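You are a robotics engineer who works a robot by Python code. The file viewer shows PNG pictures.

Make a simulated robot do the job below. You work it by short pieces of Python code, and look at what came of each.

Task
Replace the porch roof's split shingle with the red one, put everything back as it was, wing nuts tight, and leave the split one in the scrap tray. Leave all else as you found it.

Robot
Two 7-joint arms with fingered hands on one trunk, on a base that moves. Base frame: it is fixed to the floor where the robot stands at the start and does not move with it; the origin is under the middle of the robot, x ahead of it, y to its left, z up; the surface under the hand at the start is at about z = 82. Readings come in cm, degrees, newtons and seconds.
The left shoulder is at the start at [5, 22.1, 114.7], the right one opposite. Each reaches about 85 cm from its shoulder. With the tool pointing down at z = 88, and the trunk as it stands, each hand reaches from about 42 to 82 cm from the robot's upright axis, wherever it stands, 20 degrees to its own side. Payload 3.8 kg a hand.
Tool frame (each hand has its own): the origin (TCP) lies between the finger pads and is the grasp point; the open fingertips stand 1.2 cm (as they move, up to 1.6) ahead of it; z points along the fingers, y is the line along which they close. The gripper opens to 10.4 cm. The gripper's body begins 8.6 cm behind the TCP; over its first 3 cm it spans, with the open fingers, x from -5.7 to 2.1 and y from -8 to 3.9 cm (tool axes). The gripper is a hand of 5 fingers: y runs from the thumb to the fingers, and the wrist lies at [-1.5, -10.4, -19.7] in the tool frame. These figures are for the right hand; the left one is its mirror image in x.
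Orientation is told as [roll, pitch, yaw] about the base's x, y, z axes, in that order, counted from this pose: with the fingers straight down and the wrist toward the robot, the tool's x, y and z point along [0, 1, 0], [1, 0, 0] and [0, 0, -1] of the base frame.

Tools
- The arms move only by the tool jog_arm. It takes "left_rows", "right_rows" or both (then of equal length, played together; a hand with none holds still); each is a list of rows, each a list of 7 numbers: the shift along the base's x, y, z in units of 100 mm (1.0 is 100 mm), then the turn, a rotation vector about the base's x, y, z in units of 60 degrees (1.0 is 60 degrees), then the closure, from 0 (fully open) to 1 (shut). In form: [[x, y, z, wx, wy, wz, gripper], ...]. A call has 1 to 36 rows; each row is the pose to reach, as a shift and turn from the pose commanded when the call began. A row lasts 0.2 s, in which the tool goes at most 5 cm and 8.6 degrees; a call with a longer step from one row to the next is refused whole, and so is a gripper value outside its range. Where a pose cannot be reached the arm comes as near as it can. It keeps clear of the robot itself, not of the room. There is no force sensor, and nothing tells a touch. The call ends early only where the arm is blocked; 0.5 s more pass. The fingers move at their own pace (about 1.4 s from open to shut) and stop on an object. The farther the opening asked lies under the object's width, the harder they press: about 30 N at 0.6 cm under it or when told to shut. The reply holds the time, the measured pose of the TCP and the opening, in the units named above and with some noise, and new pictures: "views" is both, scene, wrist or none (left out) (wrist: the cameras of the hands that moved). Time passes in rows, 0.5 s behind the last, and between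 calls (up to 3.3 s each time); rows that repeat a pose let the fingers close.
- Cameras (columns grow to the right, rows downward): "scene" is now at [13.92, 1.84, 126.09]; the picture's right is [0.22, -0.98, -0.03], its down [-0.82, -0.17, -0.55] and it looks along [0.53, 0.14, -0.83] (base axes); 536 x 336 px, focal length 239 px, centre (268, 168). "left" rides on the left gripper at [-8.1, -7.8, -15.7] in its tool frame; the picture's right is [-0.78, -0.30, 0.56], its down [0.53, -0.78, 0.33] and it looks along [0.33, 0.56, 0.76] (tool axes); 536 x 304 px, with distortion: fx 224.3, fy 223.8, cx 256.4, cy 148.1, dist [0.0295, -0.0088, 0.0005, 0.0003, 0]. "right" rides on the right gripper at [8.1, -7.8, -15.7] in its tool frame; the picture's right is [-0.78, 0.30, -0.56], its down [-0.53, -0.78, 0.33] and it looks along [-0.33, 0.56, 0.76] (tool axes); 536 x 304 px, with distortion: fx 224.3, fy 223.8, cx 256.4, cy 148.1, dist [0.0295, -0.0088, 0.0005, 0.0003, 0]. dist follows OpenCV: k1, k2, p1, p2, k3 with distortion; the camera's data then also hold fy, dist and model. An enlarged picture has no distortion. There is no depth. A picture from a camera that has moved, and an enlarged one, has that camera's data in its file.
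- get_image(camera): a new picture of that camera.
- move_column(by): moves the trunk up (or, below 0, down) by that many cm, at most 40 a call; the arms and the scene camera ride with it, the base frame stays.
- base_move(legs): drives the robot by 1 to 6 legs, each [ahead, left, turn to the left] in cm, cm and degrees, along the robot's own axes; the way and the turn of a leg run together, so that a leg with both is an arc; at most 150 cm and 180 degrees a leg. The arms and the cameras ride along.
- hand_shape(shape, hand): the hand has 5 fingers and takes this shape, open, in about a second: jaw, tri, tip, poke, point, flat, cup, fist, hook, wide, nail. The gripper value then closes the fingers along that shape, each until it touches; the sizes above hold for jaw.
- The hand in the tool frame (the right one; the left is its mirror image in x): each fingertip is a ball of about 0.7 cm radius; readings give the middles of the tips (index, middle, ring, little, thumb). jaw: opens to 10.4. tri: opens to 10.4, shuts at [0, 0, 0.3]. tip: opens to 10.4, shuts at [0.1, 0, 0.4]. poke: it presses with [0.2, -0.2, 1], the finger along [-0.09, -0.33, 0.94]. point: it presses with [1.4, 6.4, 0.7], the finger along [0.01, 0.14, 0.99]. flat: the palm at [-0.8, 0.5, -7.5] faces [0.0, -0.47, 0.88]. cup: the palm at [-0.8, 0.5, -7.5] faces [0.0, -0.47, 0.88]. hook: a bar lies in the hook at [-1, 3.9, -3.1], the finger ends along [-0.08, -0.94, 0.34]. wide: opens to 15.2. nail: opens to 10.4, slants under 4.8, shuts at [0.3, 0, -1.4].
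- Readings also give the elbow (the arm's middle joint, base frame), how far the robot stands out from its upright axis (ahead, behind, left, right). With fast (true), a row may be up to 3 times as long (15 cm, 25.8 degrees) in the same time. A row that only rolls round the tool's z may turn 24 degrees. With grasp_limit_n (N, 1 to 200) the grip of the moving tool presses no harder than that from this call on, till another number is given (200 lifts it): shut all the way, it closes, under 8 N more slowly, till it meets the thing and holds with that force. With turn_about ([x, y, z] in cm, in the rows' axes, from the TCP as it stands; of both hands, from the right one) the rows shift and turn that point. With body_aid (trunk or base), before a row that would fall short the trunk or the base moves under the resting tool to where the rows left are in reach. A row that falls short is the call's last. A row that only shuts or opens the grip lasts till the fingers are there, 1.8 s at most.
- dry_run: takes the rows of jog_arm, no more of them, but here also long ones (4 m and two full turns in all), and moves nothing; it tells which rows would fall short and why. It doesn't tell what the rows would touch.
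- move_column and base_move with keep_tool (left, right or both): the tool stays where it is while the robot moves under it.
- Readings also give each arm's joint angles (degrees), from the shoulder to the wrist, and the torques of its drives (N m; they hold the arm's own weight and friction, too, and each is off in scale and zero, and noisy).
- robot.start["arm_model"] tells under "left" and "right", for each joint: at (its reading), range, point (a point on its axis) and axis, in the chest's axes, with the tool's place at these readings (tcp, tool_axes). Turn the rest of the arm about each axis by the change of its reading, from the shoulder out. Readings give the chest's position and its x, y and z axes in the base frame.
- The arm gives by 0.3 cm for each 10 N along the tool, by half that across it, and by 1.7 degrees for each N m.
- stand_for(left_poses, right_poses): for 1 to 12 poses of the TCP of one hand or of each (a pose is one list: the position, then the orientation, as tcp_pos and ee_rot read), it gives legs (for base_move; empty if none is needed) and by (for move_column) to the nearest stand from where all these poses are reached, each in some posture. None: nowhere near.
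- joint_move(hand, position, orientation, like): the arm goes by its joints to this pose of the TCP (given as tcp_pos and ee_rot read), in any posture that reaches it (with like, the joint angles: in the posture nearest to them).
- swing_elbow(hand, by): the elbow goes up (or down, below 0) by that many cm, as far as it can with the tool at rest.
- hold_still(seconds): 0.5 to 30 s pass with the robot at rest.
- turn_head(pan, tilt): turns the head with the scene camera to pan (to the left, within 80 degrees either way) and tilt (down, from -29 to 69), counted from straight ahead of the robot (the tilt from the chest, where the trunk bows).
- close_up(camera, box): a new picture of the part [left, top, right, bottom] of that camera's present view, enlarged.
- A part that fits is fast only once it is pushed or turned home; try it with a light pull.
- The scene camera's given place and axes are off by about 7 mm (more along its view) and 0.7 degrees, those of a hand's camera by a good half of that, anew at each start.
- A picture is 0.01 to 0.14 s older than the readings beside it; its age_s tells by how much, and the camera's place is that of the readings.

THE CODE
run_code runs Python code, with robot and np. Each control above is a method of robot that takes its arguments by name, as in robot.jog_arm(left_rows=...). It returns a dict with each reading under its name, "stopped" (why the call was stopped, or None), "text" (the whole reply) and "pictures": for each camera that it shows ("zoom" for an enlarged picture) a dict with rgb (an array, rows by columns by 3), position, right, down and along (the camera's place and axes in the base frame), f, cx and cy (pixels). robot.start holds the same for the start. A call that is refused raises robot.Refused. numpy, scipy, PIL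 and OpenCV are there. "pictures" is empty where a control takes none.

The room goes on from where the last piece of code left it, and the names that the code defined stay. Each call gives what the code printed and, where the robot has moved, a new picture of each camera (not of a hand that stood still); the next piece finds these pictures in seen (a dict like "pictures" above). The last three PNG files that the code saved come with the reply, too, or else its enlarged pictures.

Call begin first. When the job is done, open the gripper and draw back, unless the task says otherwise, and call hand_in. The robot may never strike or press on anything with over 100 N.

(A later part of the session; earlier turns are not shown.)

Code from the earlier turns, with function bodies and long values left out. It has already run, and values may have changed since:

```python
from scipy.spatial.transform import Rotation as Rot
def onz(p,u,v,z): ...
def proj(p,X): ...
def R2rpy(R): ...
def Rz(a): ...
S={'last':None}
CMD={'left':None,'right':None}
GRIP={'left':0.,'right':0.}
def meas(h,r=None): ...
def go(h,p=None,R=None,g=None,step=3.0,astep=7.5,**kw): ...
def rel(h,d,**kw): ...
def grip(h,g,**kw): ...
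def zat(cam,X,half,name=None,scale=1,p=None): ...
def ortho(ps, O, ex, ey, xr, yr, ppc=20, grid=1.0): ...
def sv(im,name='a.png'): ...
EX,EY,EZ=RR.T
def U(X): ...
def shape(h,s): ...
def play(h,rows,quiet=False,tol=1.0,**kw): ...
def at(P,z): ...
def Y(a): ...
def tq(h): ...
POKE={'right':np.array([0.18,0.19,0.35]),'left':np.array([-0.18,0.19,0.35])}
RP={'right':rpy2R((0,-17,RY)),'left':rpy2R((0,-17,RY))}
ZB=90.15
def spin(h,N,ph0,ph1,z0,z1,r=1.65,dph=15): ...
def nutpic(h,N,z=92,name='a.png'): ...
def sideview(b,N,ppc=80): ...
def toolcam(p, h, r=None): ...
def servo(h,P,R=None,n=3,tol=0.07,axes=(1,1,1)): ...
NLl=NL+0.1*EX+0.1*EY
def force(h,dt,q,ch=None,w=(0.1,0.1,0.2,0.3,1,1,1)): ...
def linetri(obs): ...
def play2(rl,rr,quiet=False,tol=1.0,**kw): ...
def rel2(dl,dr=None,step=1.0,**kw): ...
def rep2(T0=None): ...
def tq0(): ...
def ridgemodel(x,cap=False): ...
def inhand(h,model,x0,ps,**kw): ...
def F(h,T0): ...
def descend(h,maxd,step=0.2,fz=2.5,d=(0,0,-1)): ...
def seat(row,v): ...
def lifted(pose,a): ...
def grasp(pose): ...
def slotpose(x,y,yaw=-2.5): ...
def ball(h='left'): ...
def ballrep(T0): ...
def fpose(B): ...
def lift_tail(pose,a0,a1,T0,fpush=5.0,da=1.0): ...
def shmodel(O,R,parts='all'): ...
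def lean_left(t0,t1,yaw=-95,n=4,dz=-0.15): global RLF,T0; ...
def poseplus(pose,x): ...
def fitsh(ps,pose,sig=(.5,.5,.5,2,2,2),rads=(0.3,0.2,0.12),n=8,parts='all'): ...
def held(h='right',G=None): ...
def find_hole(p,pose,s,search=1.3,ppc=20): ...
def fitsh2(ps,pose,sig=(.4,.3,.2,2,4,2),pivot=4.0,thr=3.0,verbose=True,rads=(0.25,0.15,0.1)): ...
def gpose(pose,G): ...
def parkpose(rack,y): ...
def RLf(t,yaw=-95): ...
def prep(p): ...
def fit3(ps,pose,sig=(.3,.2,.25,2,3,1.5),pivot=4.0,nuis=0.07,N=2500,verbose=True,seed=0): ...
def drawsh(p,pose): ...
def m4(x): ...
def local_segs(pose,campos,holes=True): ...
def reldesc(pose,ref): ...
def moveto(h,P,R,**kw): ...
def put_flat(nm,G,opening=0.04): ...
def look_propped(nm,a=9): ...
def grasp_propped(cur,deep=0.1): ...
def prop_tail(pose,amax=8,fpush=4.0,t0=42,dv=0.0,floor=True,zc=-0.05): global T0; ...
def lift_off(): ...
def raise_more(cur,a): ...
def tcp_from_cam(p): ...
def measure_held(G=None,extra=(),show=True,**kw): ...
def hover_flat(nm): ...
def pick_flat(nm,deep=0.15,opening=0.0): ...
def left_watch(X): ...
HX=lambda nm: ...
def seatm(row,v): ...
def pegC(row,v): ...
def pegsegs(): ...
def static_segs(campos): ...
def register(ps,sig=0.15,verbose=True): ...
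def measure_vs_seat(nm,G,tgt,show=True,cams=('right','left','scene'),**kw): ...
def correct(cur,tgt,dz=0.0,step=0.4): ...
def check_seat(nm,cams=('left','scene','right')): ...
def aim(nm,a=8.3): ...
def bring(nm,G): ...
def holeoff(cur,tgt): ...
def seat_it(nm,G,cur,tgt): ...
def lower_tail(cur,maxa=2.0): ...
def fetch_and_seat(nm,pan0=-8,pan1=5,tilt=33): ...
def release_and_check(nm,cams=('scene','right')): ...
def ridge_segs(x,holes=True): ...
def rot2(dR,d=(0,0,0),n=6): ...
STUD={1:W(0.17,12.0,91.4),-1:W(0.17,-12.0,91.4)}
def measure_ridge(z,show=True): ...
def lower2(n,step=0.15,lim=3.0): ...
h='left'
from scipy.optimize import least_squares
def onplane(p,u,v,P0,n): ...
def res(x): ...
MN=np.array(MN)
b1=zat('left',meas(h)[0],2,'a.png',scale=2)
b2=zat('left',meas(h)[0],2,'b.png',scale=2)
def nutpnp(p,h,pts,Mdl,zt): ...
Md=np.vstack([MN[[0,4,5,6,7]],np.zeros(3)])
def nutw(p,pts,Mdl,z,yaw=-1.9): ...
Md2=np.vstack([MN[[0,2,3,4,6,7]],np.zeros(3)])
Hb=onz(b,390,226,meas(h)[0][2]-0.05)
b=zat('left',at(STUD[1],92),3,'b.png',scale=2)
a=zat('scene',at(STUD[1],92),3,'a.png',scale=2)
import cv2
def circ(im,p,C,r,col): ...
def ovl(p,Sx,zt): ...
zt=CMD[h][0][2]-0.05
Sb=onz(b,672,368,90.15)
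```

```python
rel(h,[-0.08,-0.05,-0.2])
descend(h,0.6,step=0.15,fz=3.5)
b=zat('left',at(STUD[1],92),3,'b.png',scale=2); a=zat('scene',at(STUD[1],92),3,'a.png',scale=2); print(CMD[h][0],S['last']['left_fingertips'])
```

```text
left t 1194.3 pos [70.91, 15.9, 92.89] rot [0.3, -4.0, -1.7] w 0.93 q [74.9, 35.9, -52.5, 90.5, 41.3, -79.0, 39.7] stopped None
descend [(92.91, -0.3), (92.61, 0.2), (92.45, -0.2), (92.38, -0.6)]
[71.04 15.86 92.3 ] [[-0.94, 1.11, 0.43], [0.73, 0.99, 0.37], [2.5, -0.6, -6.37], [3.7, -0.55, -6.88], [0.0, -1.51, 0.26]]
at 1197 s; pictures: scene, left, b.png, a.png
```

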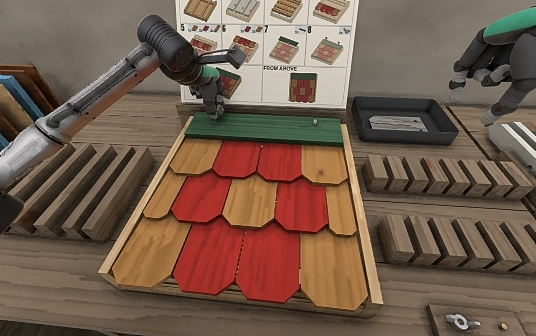

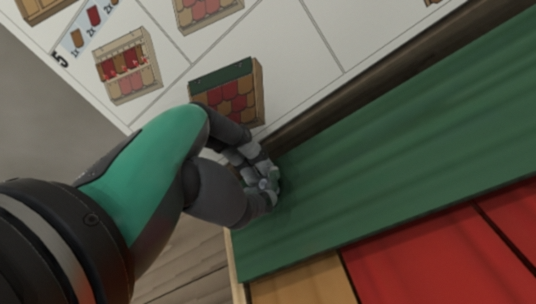

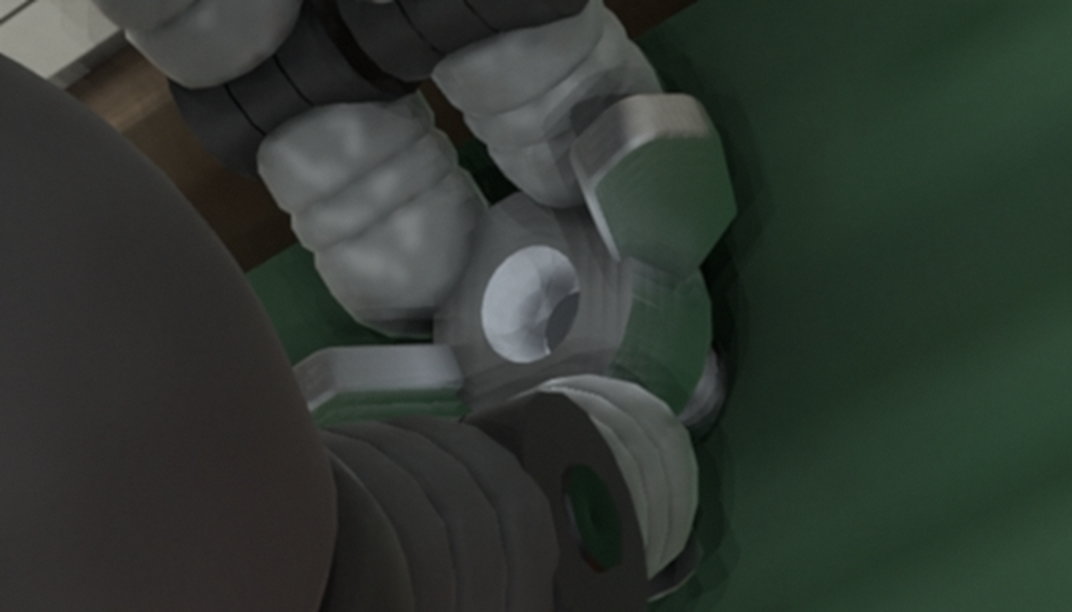

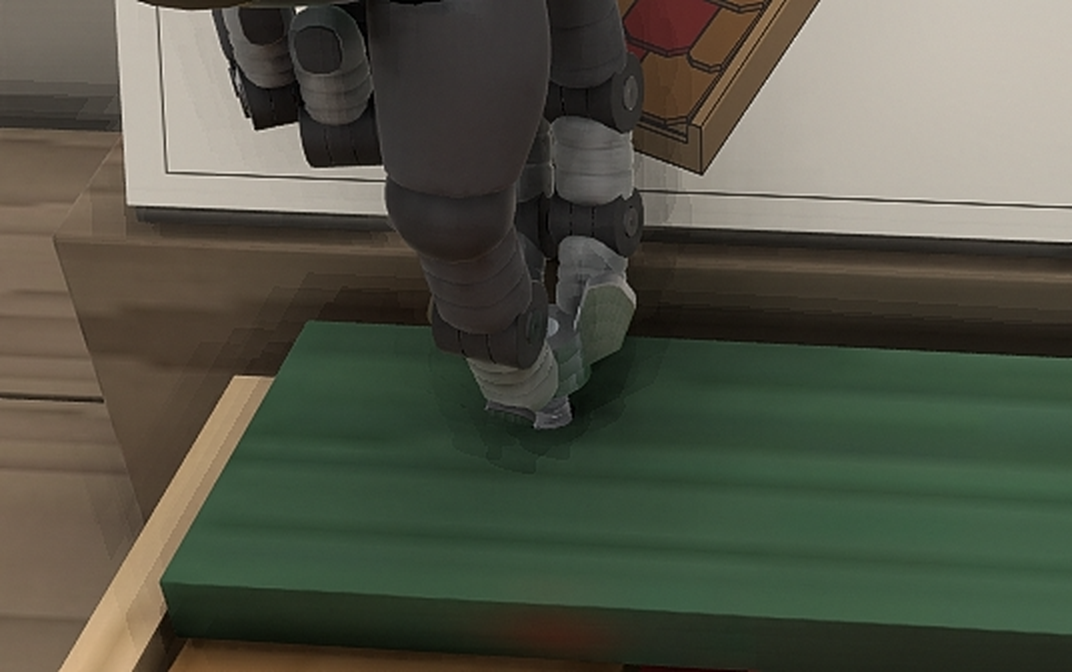

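```python
descend(h,0.7,step=0.1,fz=2.5)
b=zat('left',at(STUD[1],92),3,'b.png',scale=2); a=zat('scene',at(STUD[1],92),3,'a.png',scale=2); print(CMD[h][0],S['last']['left_fingertips'])
```

```text
descend [(92.35, 1.1), (92.11, 0.7), (92.0, -0.9), (91.97, 0.5), (91.96, 1.2), (92.04, 3.4)]
[71.04 15.86 91.7 ] [[-0.74, 1.16, 0.43], [0.73, 0.99, 0.37], [2.51, -0.47, -6.41], [3.7, -0.55, -6.88], [0.09, -1.34, 0.21]]
at 1200 s; pictures: scene, left, b.png, a.png
```

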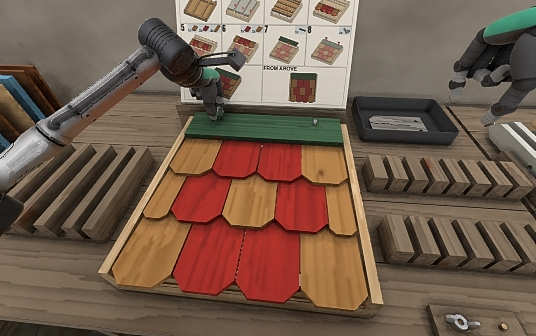

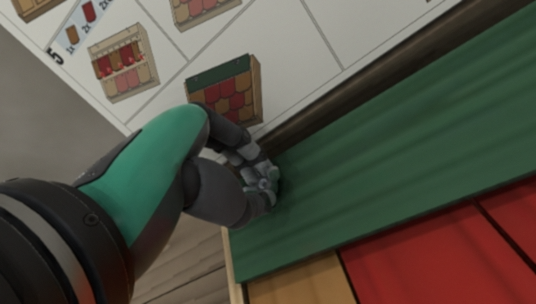

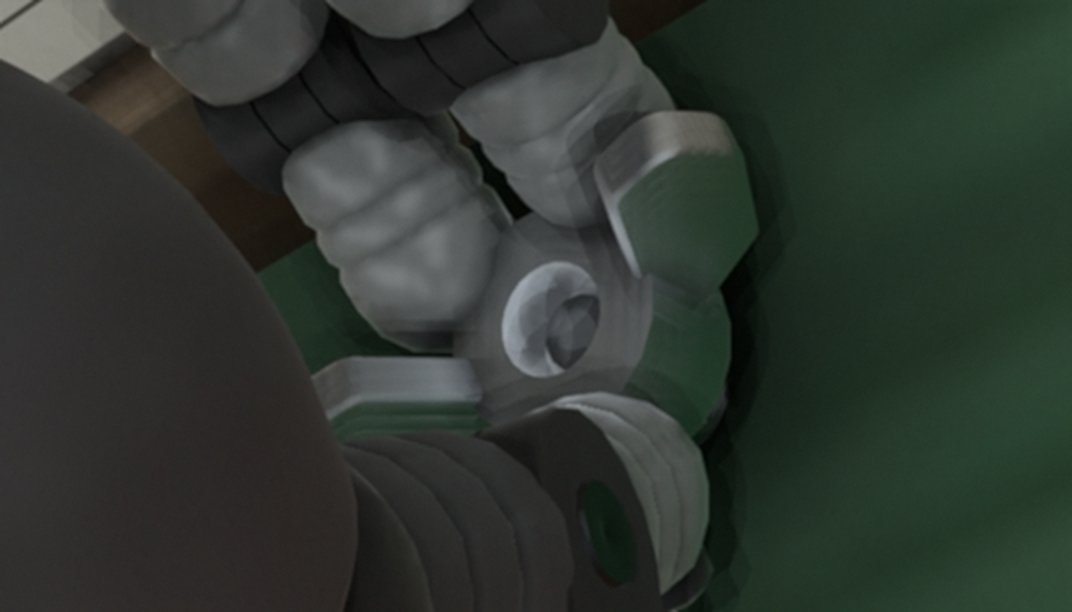

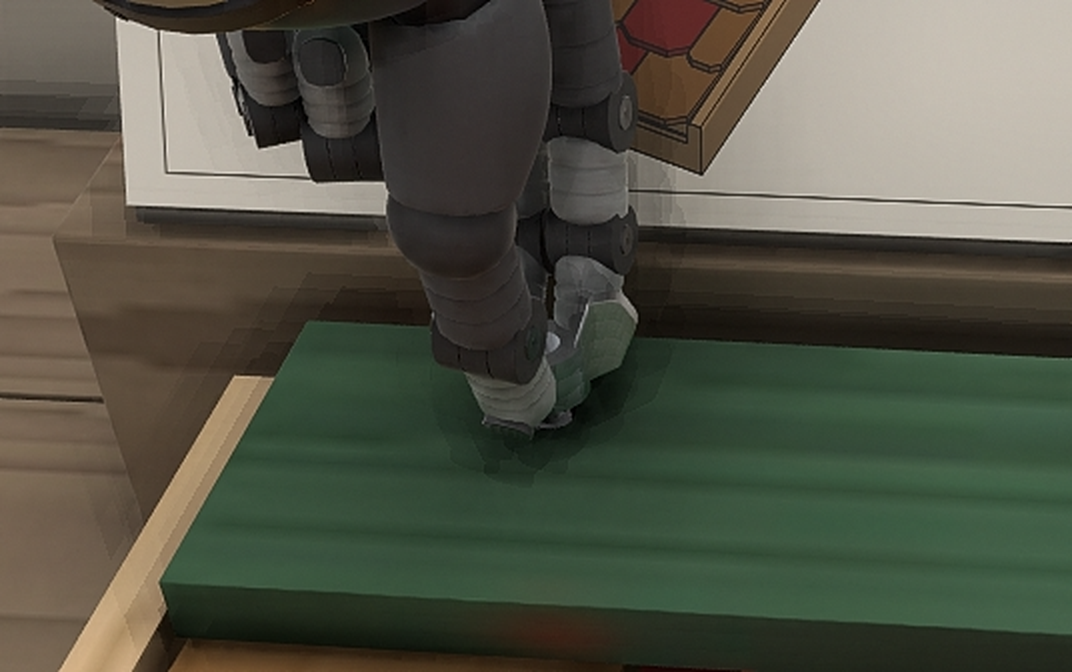

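```python
def twist(h,C,ang,dz=0,da=7,**kw):
    P,R=CMD[h]; n=int(np.ceil(abs(ang)/da)); C=at(C,P[2])
    rows=[(C+Rz(ang*i/n)@(P-C)+[0,0,dz*i/n],Rz(ang*i/n)@R,GRIP[h]) for i in range(1,n+1)]
    return play(h,rows,**kw)
CL=CMD[h][0]+CMD[h][1]@np.array([-0.1,-0.1,0]); print(CL)
T0=tq0()
twist(h,CL,-35); print(F(h,T0)); tq(h)
twist(h,CL,-35,dz=-0.03); print(F(h,T0)); tq(h)
b=zat('left',at(STUD[1],92),3,'b.png'); 
grip(h,0.7)
rel(h,[0,0,4],step=1)
n,s=nutpic(h,STUD[1]); sv(sideview(s,STUD[1],70),'c.png')
```

```text
[70.94 15.76 91.69]
left t 1201.2 pos [71.12, 15.84, 91.8] rot [0.5, -4.1, -36.9] w 0.9 q [73.4, 37.7, -48.1, 81.5, 67.4, -68.1, -5.7] stopped None
[ 1.5   2.68 -1.45]
   tq [15.3, 0.95, 5.79, 3.83, 0.81, 0.43, 0.11] tips [[-0.74, 1.16, 0.43], [0.73, 0.99, 0.37], [2.51, -0.47, -6.41], [3.7, -0.55, -6.88], [-0.06, -1.44, 0.26]]
left t 1202.6 pos [71.09, 15.58, 91.87] rot [0.4, -4.2, -71.9] w 0.9 q [79.7, 28.2, -44.9, 57.0, 87.6, -81.5, -53.6] stopped None
[ 3.03  5.05 -2.08]
   tq [18.23, -0.79, 4.38, 4.6, 1.45, 0.03, 0.16] tips [[-0.8, 0.97, 0.28], [0.86, 1.01, 0.47], [2.51, -0.47, -6.41], [3.7, -0.55, -6.88], [0.12, -1.54, 0.37]]
left t 1205.0 pos [70.97, 15.66, 91.75] rot [0.3, -4.2, -71.7] w 3.18 q [79.6, 28.2, -44.9, 56.9, 87.5, -81.5, -53.5] stopped None
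left t 1206.1 pos [71.15, 15.8, 95.71] rot [0.3, -4.2, -71.8] w 3.18 q [84.2, 28.1, -46.0, 56.0, 89.0, -84.1, -51.5] stopped None
at 1206 s; pictures: scene, left, b.png, a.png, c.png
```

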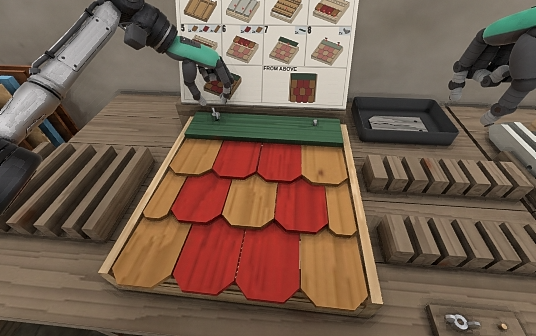

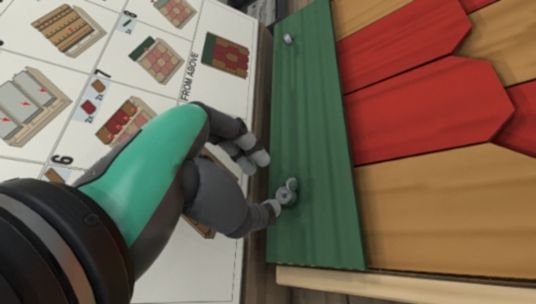

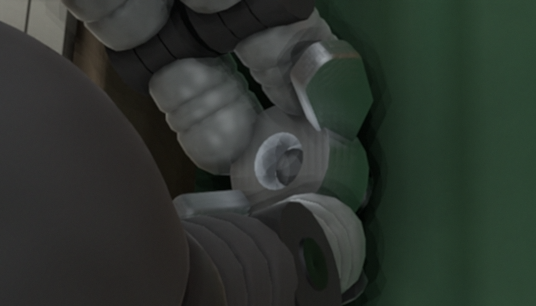

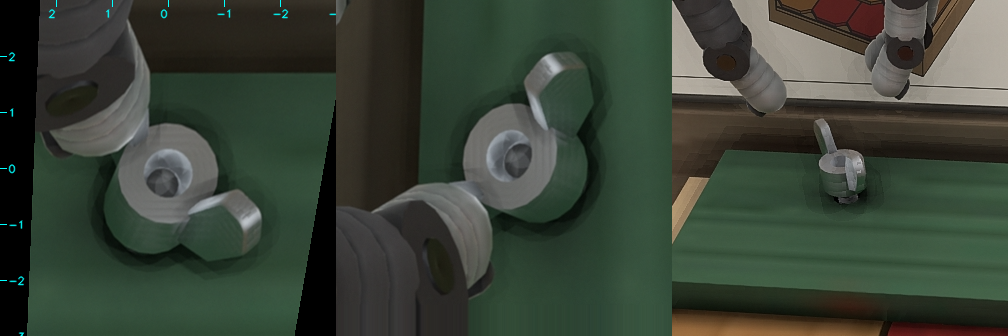

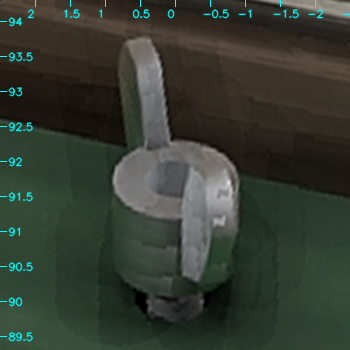

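```python
print(R2rpy(RP['left']),POKE['left'],R2rpy(RP['right']),POKE['right'])
go(h,at(NLl,99),step=1.5,quiet=True)
go(h,at(NLl,99),RP[h],quiet=True)
shape(h,'poke'); print(S['last']['left_fingertips'])
spin(h,NLl,117,117-63-360,ZB+2.25,ZB+2.15,r=1.65,dph=15)
n,s=nutpic(h,STUD[1]); sv(sideview(s,STUD[1],70),'c.png')
```

```text
[ -0.  -17.   -3.5] [-0.32  0.07  0.27] [ -0.  -17.   -3.5] [0.25 0.07 0.28]
[[-0.15, 0.49, 0.4], [0.92, -0.38, -4.18], [2.49, -0.69, -5.05], [3.88, -0.85, -5.64], [-1.07, -0.06, -3.87]]
left t 1219.3 pos [71.9, 17.46, 92.61] rot [0.1, -16.9, -3.5] w 0.01 q [67.6, 43.1, -51.4, 99.0, 32.4, -65.6, 43.5] stopped None
   tq [15.93, 1.73, 7.16, 3.14, -0.66, 1.0, 0.17] tips [[-0.2, 0.42, 0.47], [0.96, -0.38, -4.74], [2.54, -0.7, -5.57], [3.73, -0.83, -6.17], [-0.66, -0.3, -3.99]]
at 1221 s; pictures: scene, left, a.png, c.png
```

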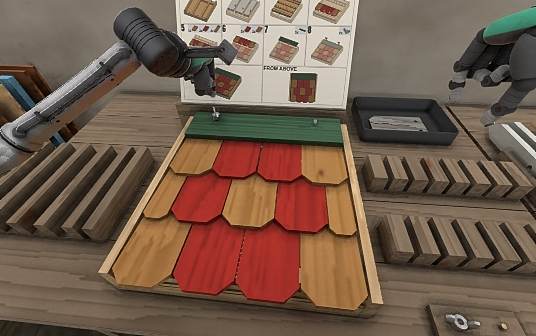

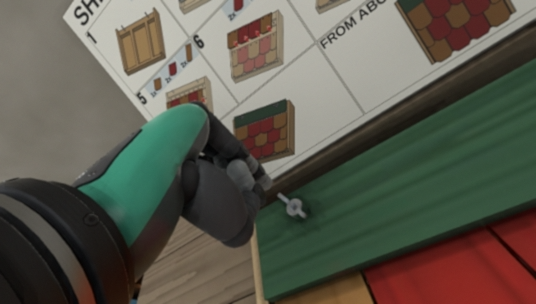

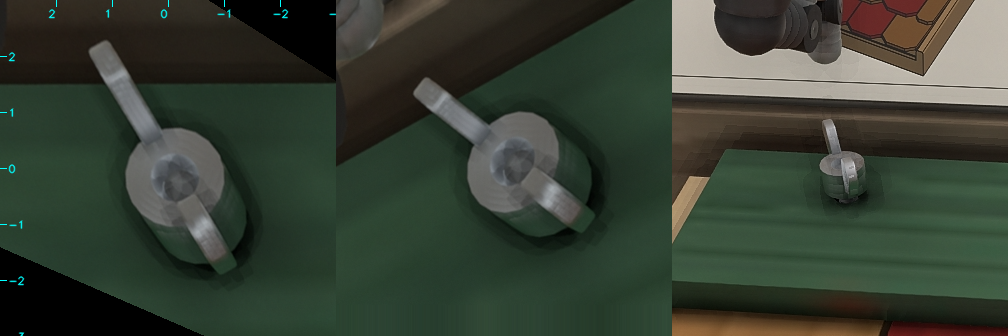

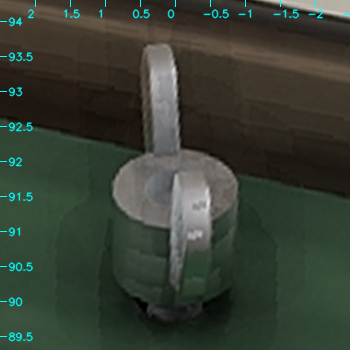

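```python
spin(h,NLl,110,55-540,ZB+2.12,ZB+1.95,r=1.65,dph=15)
n,s=nutpic(h,STUD[1]); sv(sideview(s,STUD[1],70),'c.png')
```

```text
left t 1231.7 pos [69.66, 14.85, 92.45] rot [0.1, -17.1, -3.6] w 0.01 q [67.1, 42.4, -53.2, 103.8, 29.5, -69.0, 48.2] stopped None
   tq [15.41, 3.93, 7.49, 1.71, -0.93, 0.25, -0.06] tips [[-0.36, -1.02, -0.18], [0.96, -0.38, -4.74], [2.54, -0.7, -5.57], [3.73, -0.83, -6.17], [-0.66, -0.3, -3.99]]
at 1233 s; pictures: scene, a.png, c.png
```

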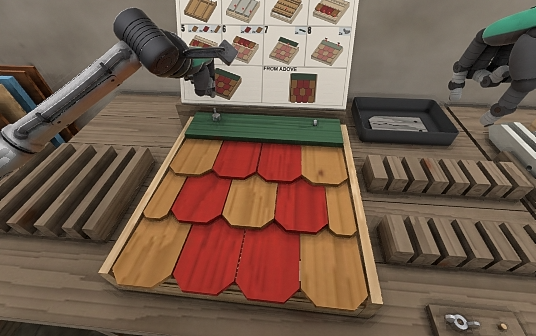

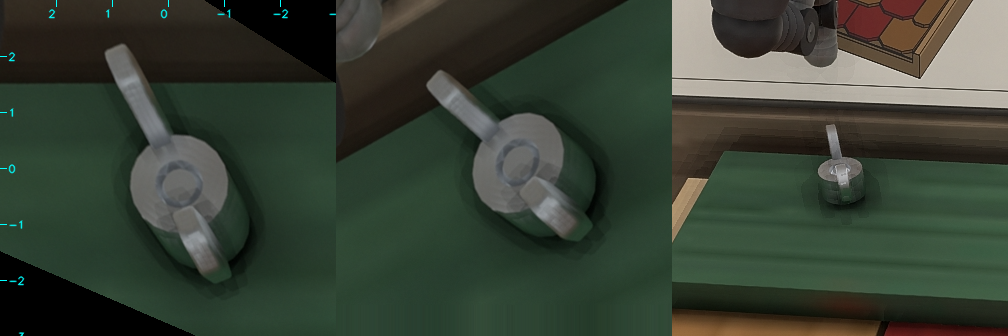

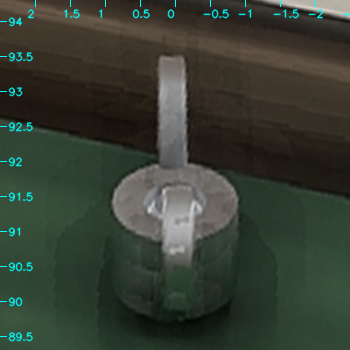

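```python
spin(h,NLl,105,-20,ZB+1.95,ZB+1.92,r=1.65,dph=12)
n,s=nutpic(h,STUD[1],z=91.4); sv(sideview(s,STUD[1],70),'c.png')
```

```text
left t 1237.3 pos [72.41, 15.8, 92.42] rot [0.2, -17.0, -3.5] w 0.01 q [68.5, 40.1, -52.8, 97.2, 30.4, -66.3, 44.6] stopped None
   tq [15.79, 0.31, 6.46, 3.88, -0.18, 0.97, 0.16] tips [[-0.24, 0.12, 0.26], [0.96, -0.38, -4.74], [2.54, -0.7, -5.57], [3.73, -0.83, -6.17], [-0.66, -0.3, -3.99]]
at 1239 s; pictures: scene, a.png, c.png
```

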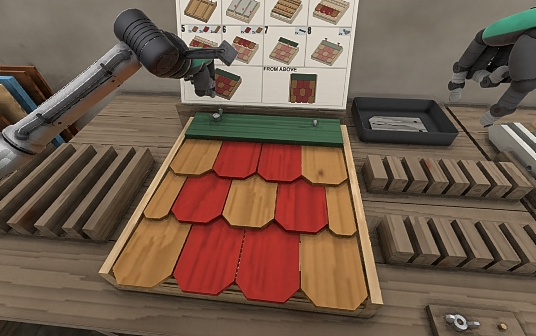

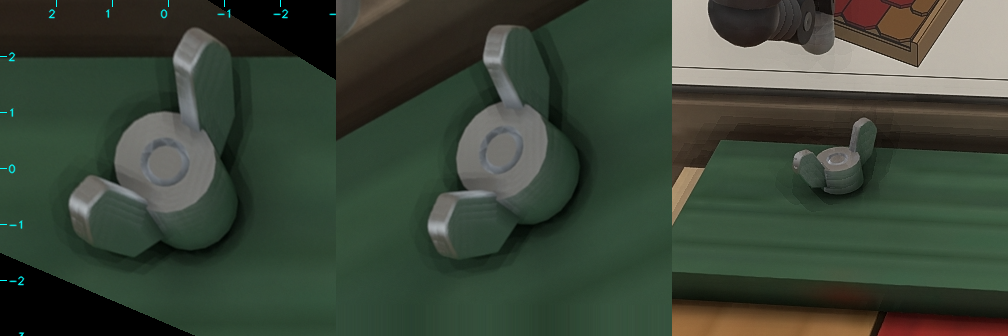

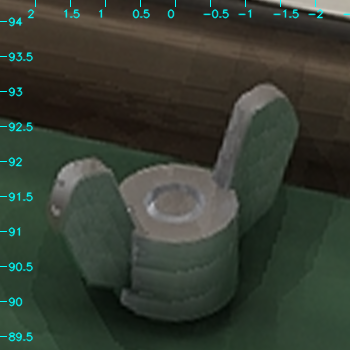

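```python
go(h,at(NLl,98),Y(0),quiet=True)
shape(h,'tri')
CL=np.array([71.0,15.78,0])
def hubpose(h,C,R,z,off=(-0.08,-0.1)): return at(C,z)-R@np.array([off[0],off[1],0])
go(h,hubpose(h,CL,Y(42),95),Y(42),0.7)
go(h,hubpose(h,CL,Y(42),92.6),step=1)
n,s=nutpic(h,STUD[1],z=91.4)
```

```text
left t 1242.7 pos [71.02, 15.93, 95.05] rot [0.3, -0.1, 42.1] w 3.11 q [83.0, 21.4, -55.8, 76.8, 27.2, -106.0, 74.9] stopped None
left t 1243.8 pos [70.93, 15.94, 92.67] rot [0.2, -0.1, 41.9] w 3.18 q [81.5, 22.4, -57.7, 77.5, 27.7, -104.0, 76.6] stopped None
at 1244 s; pictures: scene, left, a.png
```

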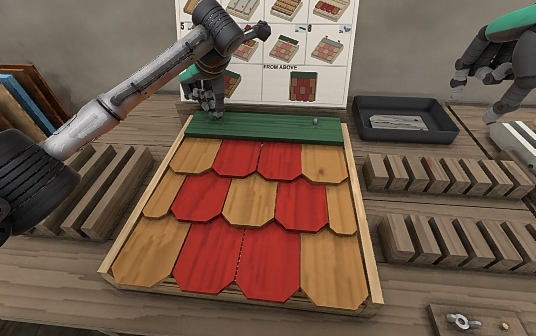

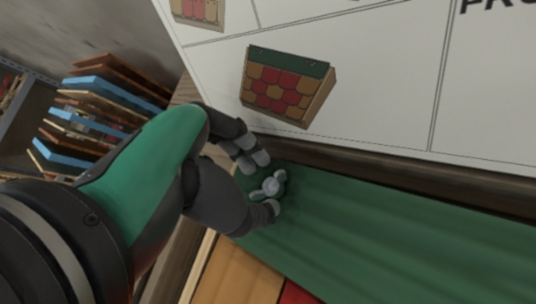

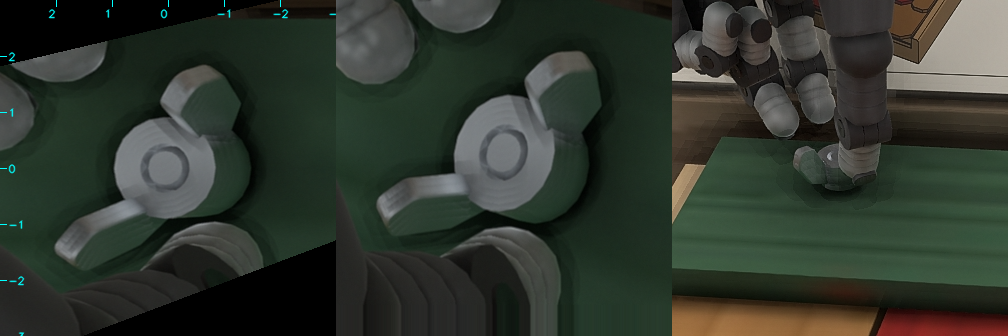

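```python
def yawlag(h):
    pm,Rm=meas(h); return np.degrees(Rot.from_matrix(Rm@CMD[h][1].T).as_rotvec())
def stroke(h,C,angs,pics=True,name='a.png'):
    ims=[]
    for a_ in angs:
        if a_: twist(h,C,a_,da=5,quiet=True)
        r=S['last']; print('yaw',R2rpy(CMD[h][1])[2].round(1),'lag',yawlag(h).round(1),'dp',(meas(h)[0]-CMD[h][0]).round(2),'tq',r[h+'_joint torques'][4:],'tips',[r[h+'_fingertips'][i] for i in (0,1,4)])
        if pics:
            n=zat(h,at(C,91.6),3); ims.append(ortho(n,at(C,92.2),EX,EY,(-2.5,2.5),(-2.5,2.5),ppc=52))
    if pics:
        while len(ims)%4: ims.append(ims[0]*0)
        sv(np.vstack([np.hstack(ims[i:i+4]) for i in range(0,len(ims),4)]),name)
go(h,hubpose(h,CL,Y(42),91.5),step=0.5)
grip(h,1.0,grasp_limit_n=25)
stroke(h,CL,[0,-10,-10,-10])
```

```text
left t 1244.9 pos [70.89, 15.91, 91.58] rot [0.3, -0.1, 42.0] w 3.18 q [80.4, 22.5, -58.0, 77.6, 27.1, -103.1, 77.2] stopped None
left t 1246.5 pos [70.9, 15.95, 91.6] rot [0.4, -0.1, 41.9] w 0.94 q [80.4, 22.5, -57.9, 77.6, 27.1, -103.1, 77.1] stopped None
yaw 42.0 lag [ 0.4  0.2 -0.1] dp [-0.12  0.04  0.1 ] tq [-0.64, 0.34, 0.14] tips [[-0.91, 1.13, 0.42], [0.85, 0.84, 0.4], [0.0, -1.49, 0.31]]
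yaw 32.0 lag [0.5 0.2 0. ] dp [-0.11  0.11 -0.04] tq [-0.7, 0.94, 0.1] tips [[-0.91, 1.13, 0.42], [0.81, 0.83, 0.24], [-0.11, -1.33, 0.25]]
yaw 22.0 lag [ 0.4 -0.3  0.1] dp [-0.29  0.24  0.02] tq [-0.92, 1.7, 0.25] tips [[-0.85, 1.17, 0.39], [0.85, 0.4, 0.2], [-0.21, -1.37, 0.12]]
yaw 12.0 lag [ 0.4 -0.1  0. ] dp [-0.19  0.06  0.05] tq [-0.57, 1.52, 0.2] tips [[-1.12, 1.0, 0.31], [0.84, 0.53, 0.2], [0.07, -1.18, 0.17]]
at 1249 s; pictures: scene, left, a.png
```

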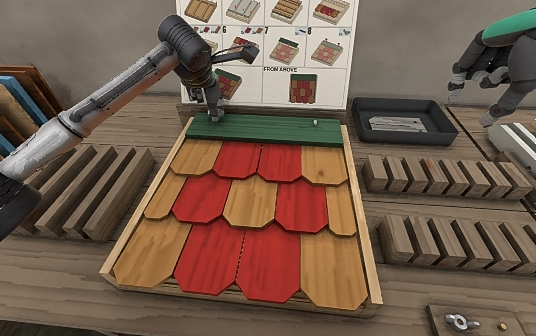

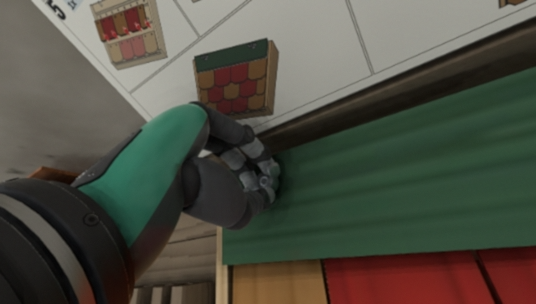

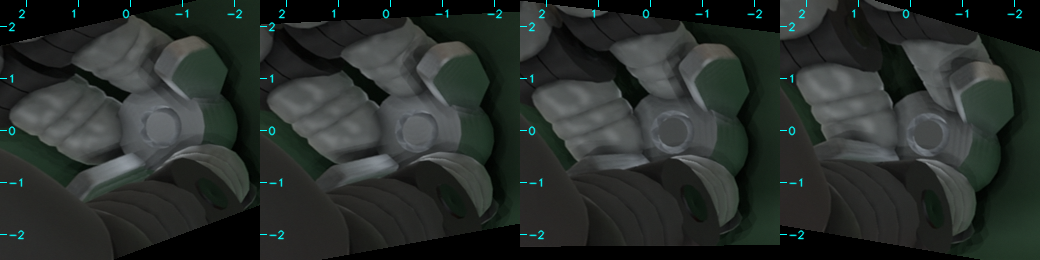

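```python
stroke(h,CL,[-10,-10,-10,-10])
```

```text
yaw 2.0 lag [ 0.6 -0.1  0.1] dp [ 0.    0.25 -0.04] tq [-0.59, 1.73, 0.26] tips [[-1.3, 0.99, 0.33], [0.84, 0.53, 0.2], [0.07, -1.18, 0.17]]
yaw -8.0 lag [ 0.2 -0.  -0.1] dp [-0.01  0.31 -0.07] tq [-0.04, 1.86, 0.3] tips [[-1.22, 0.84, 0.36], [0.85, 0.38, 0.18], [-0.11, -1.19, 0.18]]
yaw -18.0 lag [ 0.  -0.2  0.2] dp [-0.01  0.23  0.  ] tq [0.26, 1.65, 0.16] tips [[-0.69, 1.2, 0.41], [1.04, 0.39, 0.23], [-0.08, -1.22, 0.2]]
yaw -28.0 lag [ 0.3 -0.6  0.2] dp [0.03 0.23 0.03] tq [0.4, 1.47, 0.21] tips [[-0.69, 1.2, 0.41], [1.04, 0.39, 0.29], [0.14, -1.22, 0.26]]
at 1253 s; pictures: scene, left, a.png
```

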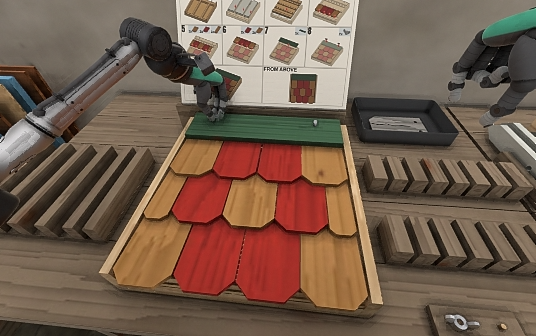

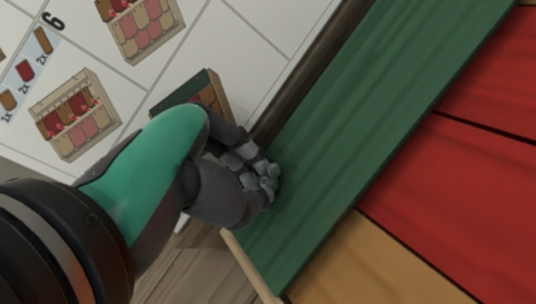

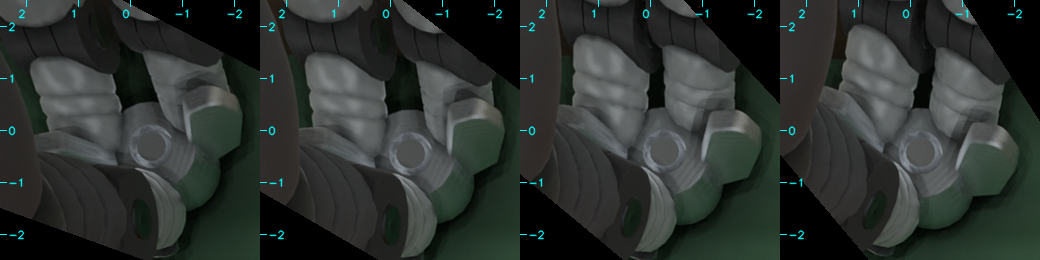

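```python
stroke(h,CL,[-15,-14,-14,-14])
```

```text
yaw -43.0 lag [ 0.1 -0.5  0.1] dp [ 0.07  0.16 -0.01] tq [1.16, 0.9, 0.21] tips [[-0.69, 1.2, 0.41], [1.04, 0.39, 0.29], [0.22, -1.19, 0.18]]
yaw -57.0 lag [ 0.2 -0.6  0.2] dp [ 0.13  0.21 -0.01] tq [1.69, 0.48, 0.24] tips [[-0.69, 1.2, 0.41], [1.04, 0.39, 0.29], [0.22, -1.19, 0.18]]
yaw -71.0 lag [-0.2 -0.5  0.2] dp [0.11 0.1  0.  ] tq [1.83, -0.23, 0.34] tips [[-0.65, 1.19, 0.32], [0.87, 0.44, 0.31], [0.22, -1.19, 0.18]]
yaw -85.0 lag [-0.1 -0.6  0.1] dp [ 0.2   0.11 -0.01] tq [1.82, -0.8, 0.38] tips [[-0.65, 1.19, 0.32], [0.87, 0.44, 0.31], [0.22, -1.19, 0.18]]
at 1257 s; pictures: scene, left, a.png
```

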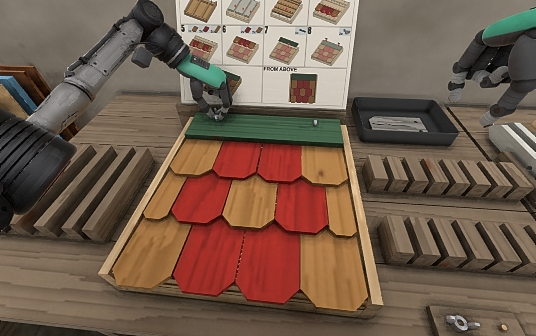

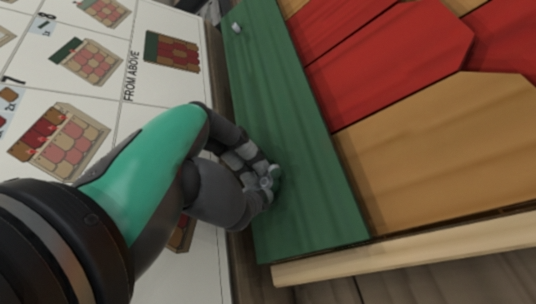

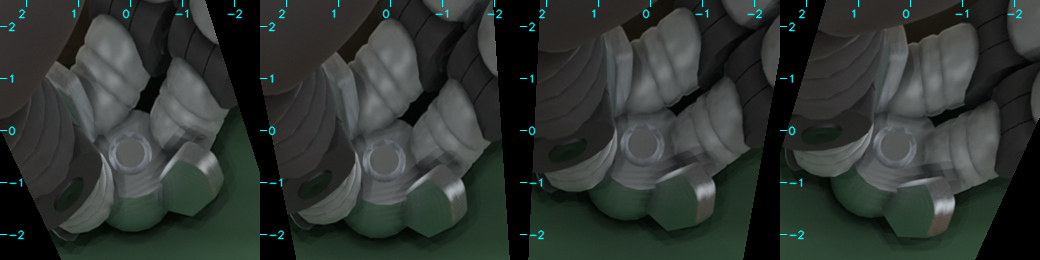

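```python
grip(h,0.7,quiet=True)
rel(h,[0,0,4],step=1,quiet=True)
n,s=nutpic(h,STUD[1],z=91.4,name='b.png')
go(h,at(NLl,98),step=1.5,quiet=True)
go(h,at(NLl,98),RP[h],quiet=True)
shape(h,'poke')
spin(h,NLl,100,-22,ZB+1.92,ZB+1.9,r=1.65,dph=12)
n,s=nutpic(h,STUD[1],z=91.4); sv(sideview(s,STUD[1],70),'c.png')
```

```text
left t 1269.0 pos [72.42, 15.63, 92.33] rot [0.3, -17.0, -3.2] w 0.02 q [67.7, 39.5, -51.7, 97.3, 29.7, -67.0, 44.3] stopped None
   tq [15.59, 0.63, 6.33, 3.88, -0.07, 1.04, 0.13] tips [[-0.22, 0.19, 0.33], [0.94, -0.35, -4.68], [2.53, -0.72, -5.49], [3.68, -0.87, -6.15], [-0.55, -0.29, -4.02]]
at 1271 s; pictures: scene, left, b.png, a.png, c.png
```

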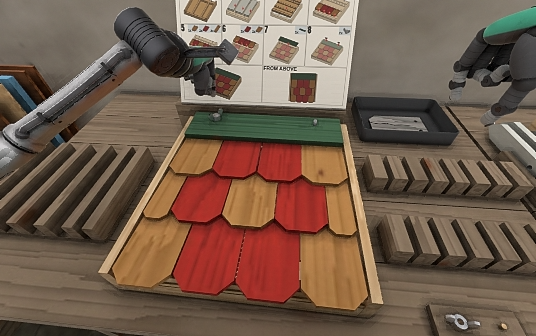

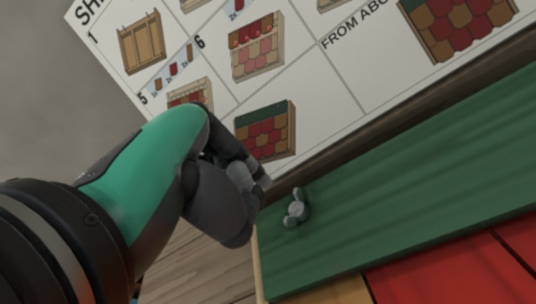

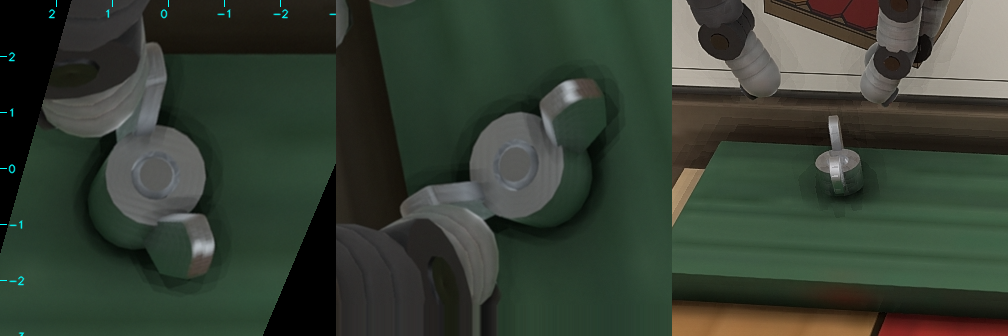

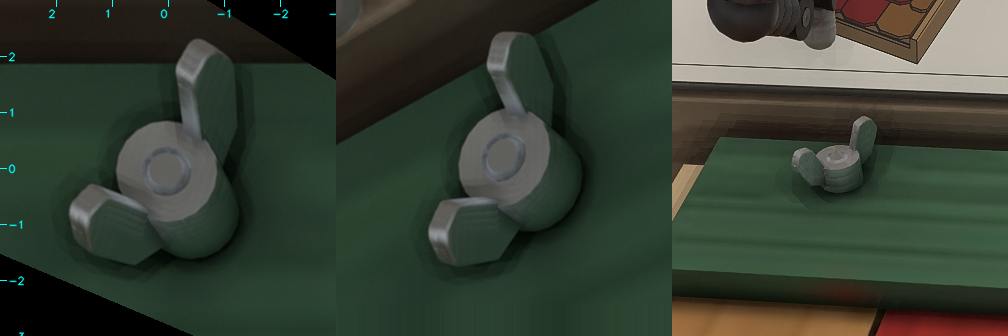

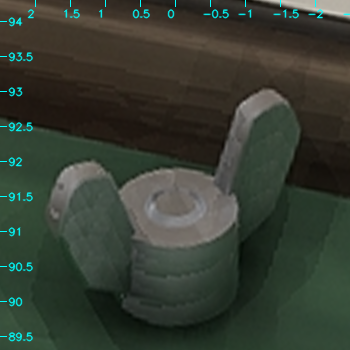

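```python
go(h,at(NLl,98),Y(0),quiet=True)
shape(h,'tri')
OFFL=(-0.18,-0.1)
go(h,hubpose(h,CL,Y(42),95,OFFL),Y(42),0.7,quiet=True)
go(h,hubpose(h,CL,Y(42),91.5,OFFL),step=0.8)
grip(h,1.0,grasp_limit_n=25)
stroke(h,CL,[0,-15,-15,-10,-10,-10,-10,-10])
```

```text
left t 1276.1 pos [70.93, 16.03, 91.56] rot [0.3, -0.2, 41.9] w 3.23 q [79.1, 22.3, -56.6, 77.9, 25.7, -103.2, 76.5] stopped None
left t 1277.8 pos [70.89, 16.11, 91.43] rot [0.3, -0.2, 41.9] w 1.1 q [79.1, 22.2, -56.7, 77.8, 25.7, -103.2, 76.5] stopped None
yaw 42.0 lag [ 0.4  0.1 -0.1] dp [-0.06  0.13 -0.07] tq [-0.62, 0.59, 0.15] tips [[-0.89, 1.04, 0.4], [0.83, 0.7, 0.33], [-0.01, -1.36, 0.21]]
yaw 27.0 lag [ 0.2  0.  -0.2] dp [-0.19  0.23  0.17] tq [-0.66, 1.38, 0.24] tips [[-0.69, 1.19, 0.39], [0.79, 0.39, 0.23], [-0.02, -1.29, 0.2]]
yaw 12.0 lag [ 0.4 -0.1 -0.1] dp [-0.14  0.01 -0.03] tq [-0.85, 0.97, 0.17] tips [[-0.78, 1.16, 0.4], [1.13, 0.25, 0.2], [0.04, -1.3, 0.14]]
yaw 2.0 lag [0.2 0.  0.1] dp [-0.17  0.07 -0.04] tq [-0.54, 1.79, 0.24] tips [[-1.13, 1.03, 0.17], [0.84, 0.35, 0.24], [0.04, -1.3, 0.14]]
yaw -8.0 lag [ 0.1 -0.4 -0.1] dp [-0.14  0.16  0.07] tq [-0.42, 1.84, 0.16] tips [[-1.31, 0.9, 0.29], [0.84, 0.35, 0.24], [0.04, -1.3, 0.14]]
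yaw -18.0 lag [ 0.3 -0.4 -0.2] dp [-0.17  0.16  0.1 ] tq [-0.3, 1.63, 0.18] tips [[-0.98, 1.1, 0.31], [1.04, 0.16, 0.29], [-0.18, -1.19, 0.19]]
yaw -28.0 lag [ 0.3 -0.1  0.2] dp [-0.14  0.17  0.12] tq [-0.05, 1.74, 0.19] tips [[-1.12, 1.02, 0.3], [0.98, 0.31, 0.36], [0.0, -1.24, 0.15]]
yaw -38.0 lag [-0.1 -0.5  0.1] dp [-0.03  0.24 -0.03] tq [0.61, 1.4, 0.06] tips [[-0.45, 1.28, 0.41], [0.9, 0.13, 0.26], [-0.08, -1.22, 0.22]]
at 1284 s; pictures: scene, left, a.png
```

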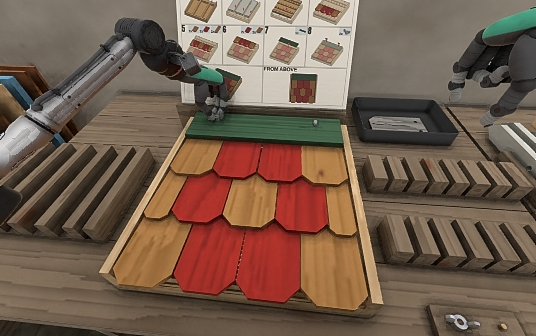

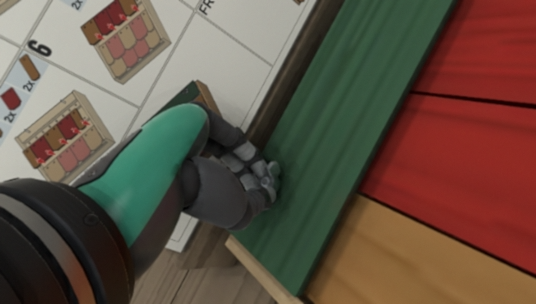

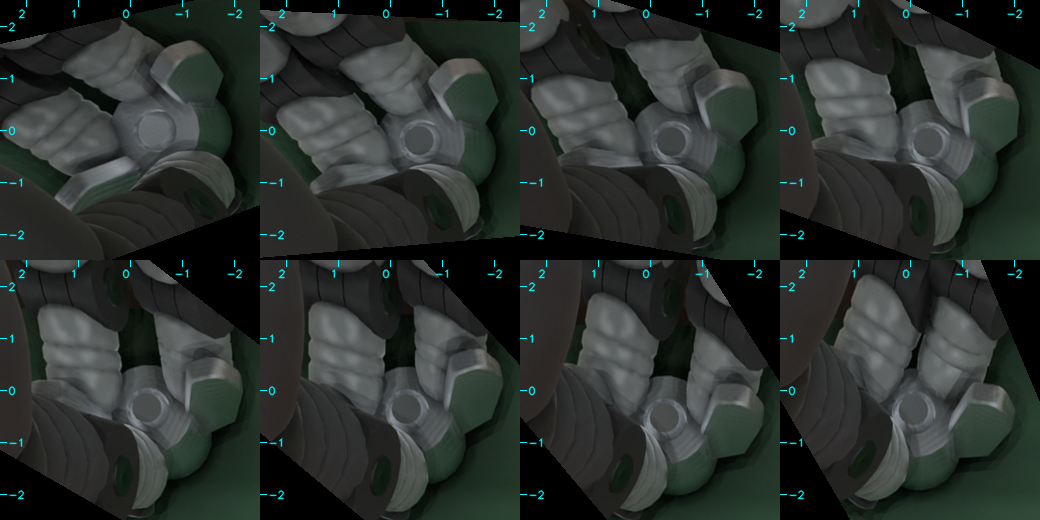

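```python
stroke(h,CL,[-12,-12,-12,-12])
```

```text
yaw -50.0 lag [-0.3 -0.7  0. ] dp [0.26 0.01 0.64] tq [1.01, -0.95, 0.11] tips [[-1.11, 0.4, 0.3], [0.88, 0.2, 0.33], [0.09, -0.57, 0.06]]
yaw -62.0 lag [-0.4 -0.9  0.3] dp [ 0.3  -0.01  0.55] tq [1.05, -1.12, 0.19] tips [[-1.11, 0.4, 0.3], [0.88, 0.2, 0.33], [0.09, -0.57, 0.06]]
yaw -74.0 lag [-0.2 -0.9 -0.1] dp [0.16 0.04 0.58] tq [0.64, -1.35, 0.14] tips [[-1.11, 0.4, 0.3], [0.88, 0.2, 0.33], [0.09, -0.57, 0.06]]
yaw -86.0 lag [-0.3 -0.9  0.1] dp [ 0.19 -0.03  0.64] tq [0.23, -1.53, 0.24] tips [[-1.11, 0.4, 0.3], [0.88, 0.2, 0.33], [0.09, -0.57, 0.06]]
at 1288 s; pictures: scene, left, a.png
```

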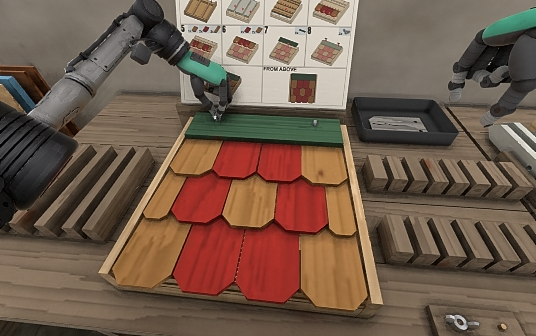

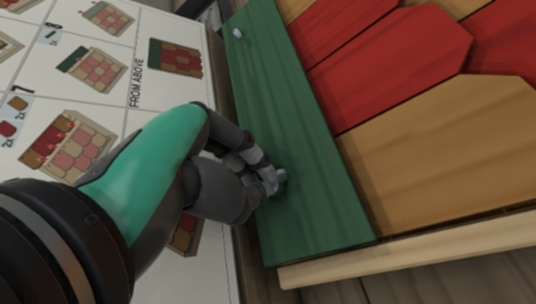

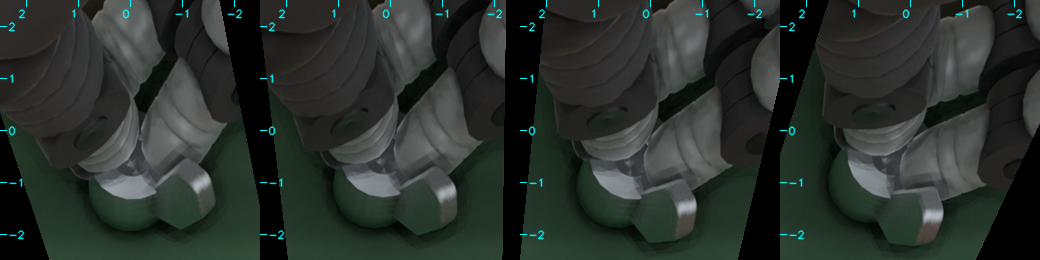

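```python
rel(h,[0,0,0.5],quiet=True)
grip(h,0.7,quiet=True)
rel(h,[0,0,4],step=1,quiet=True)
n,s=nutpic(h,STUD[1],z=91.4,name='b.png')
go(h,at(NLl,98),step=1.5,quiet=True)
go(h,at(NLl,98),RP[h],quiet=True)
shape(h,'poke')
spin(h,NLl,100,-22,ZB+1.9,ZB+1.85,r=1.65,dph=12)
n,s=nutpic(h,STUD[1],z=91.4); sv(sideview(s,STUD[1],70),'c.png')
```

```text
left t 1301.0 pos [72.35, 15.52, 92.3] rot [0.2, -17.0, -3.5] w 0.01 q [67.7, 39.5, -51.6, 97.5, 29.8, -67.1, 44.2] stopped None
   tq [16.0, 1.06, 6.5, 3.86, -0.11, 0.79, 0.11] tips [[-0.25, 0.11, 0.21], [0.91, -0.39, -4.78], [2.53, -0.79, -5.51], [3.69, -0.89, -6.15], [-0.67, -0.35, -4.11]]
at 1303 s; pictures: scene, left, b.png, a.png, c.png
```

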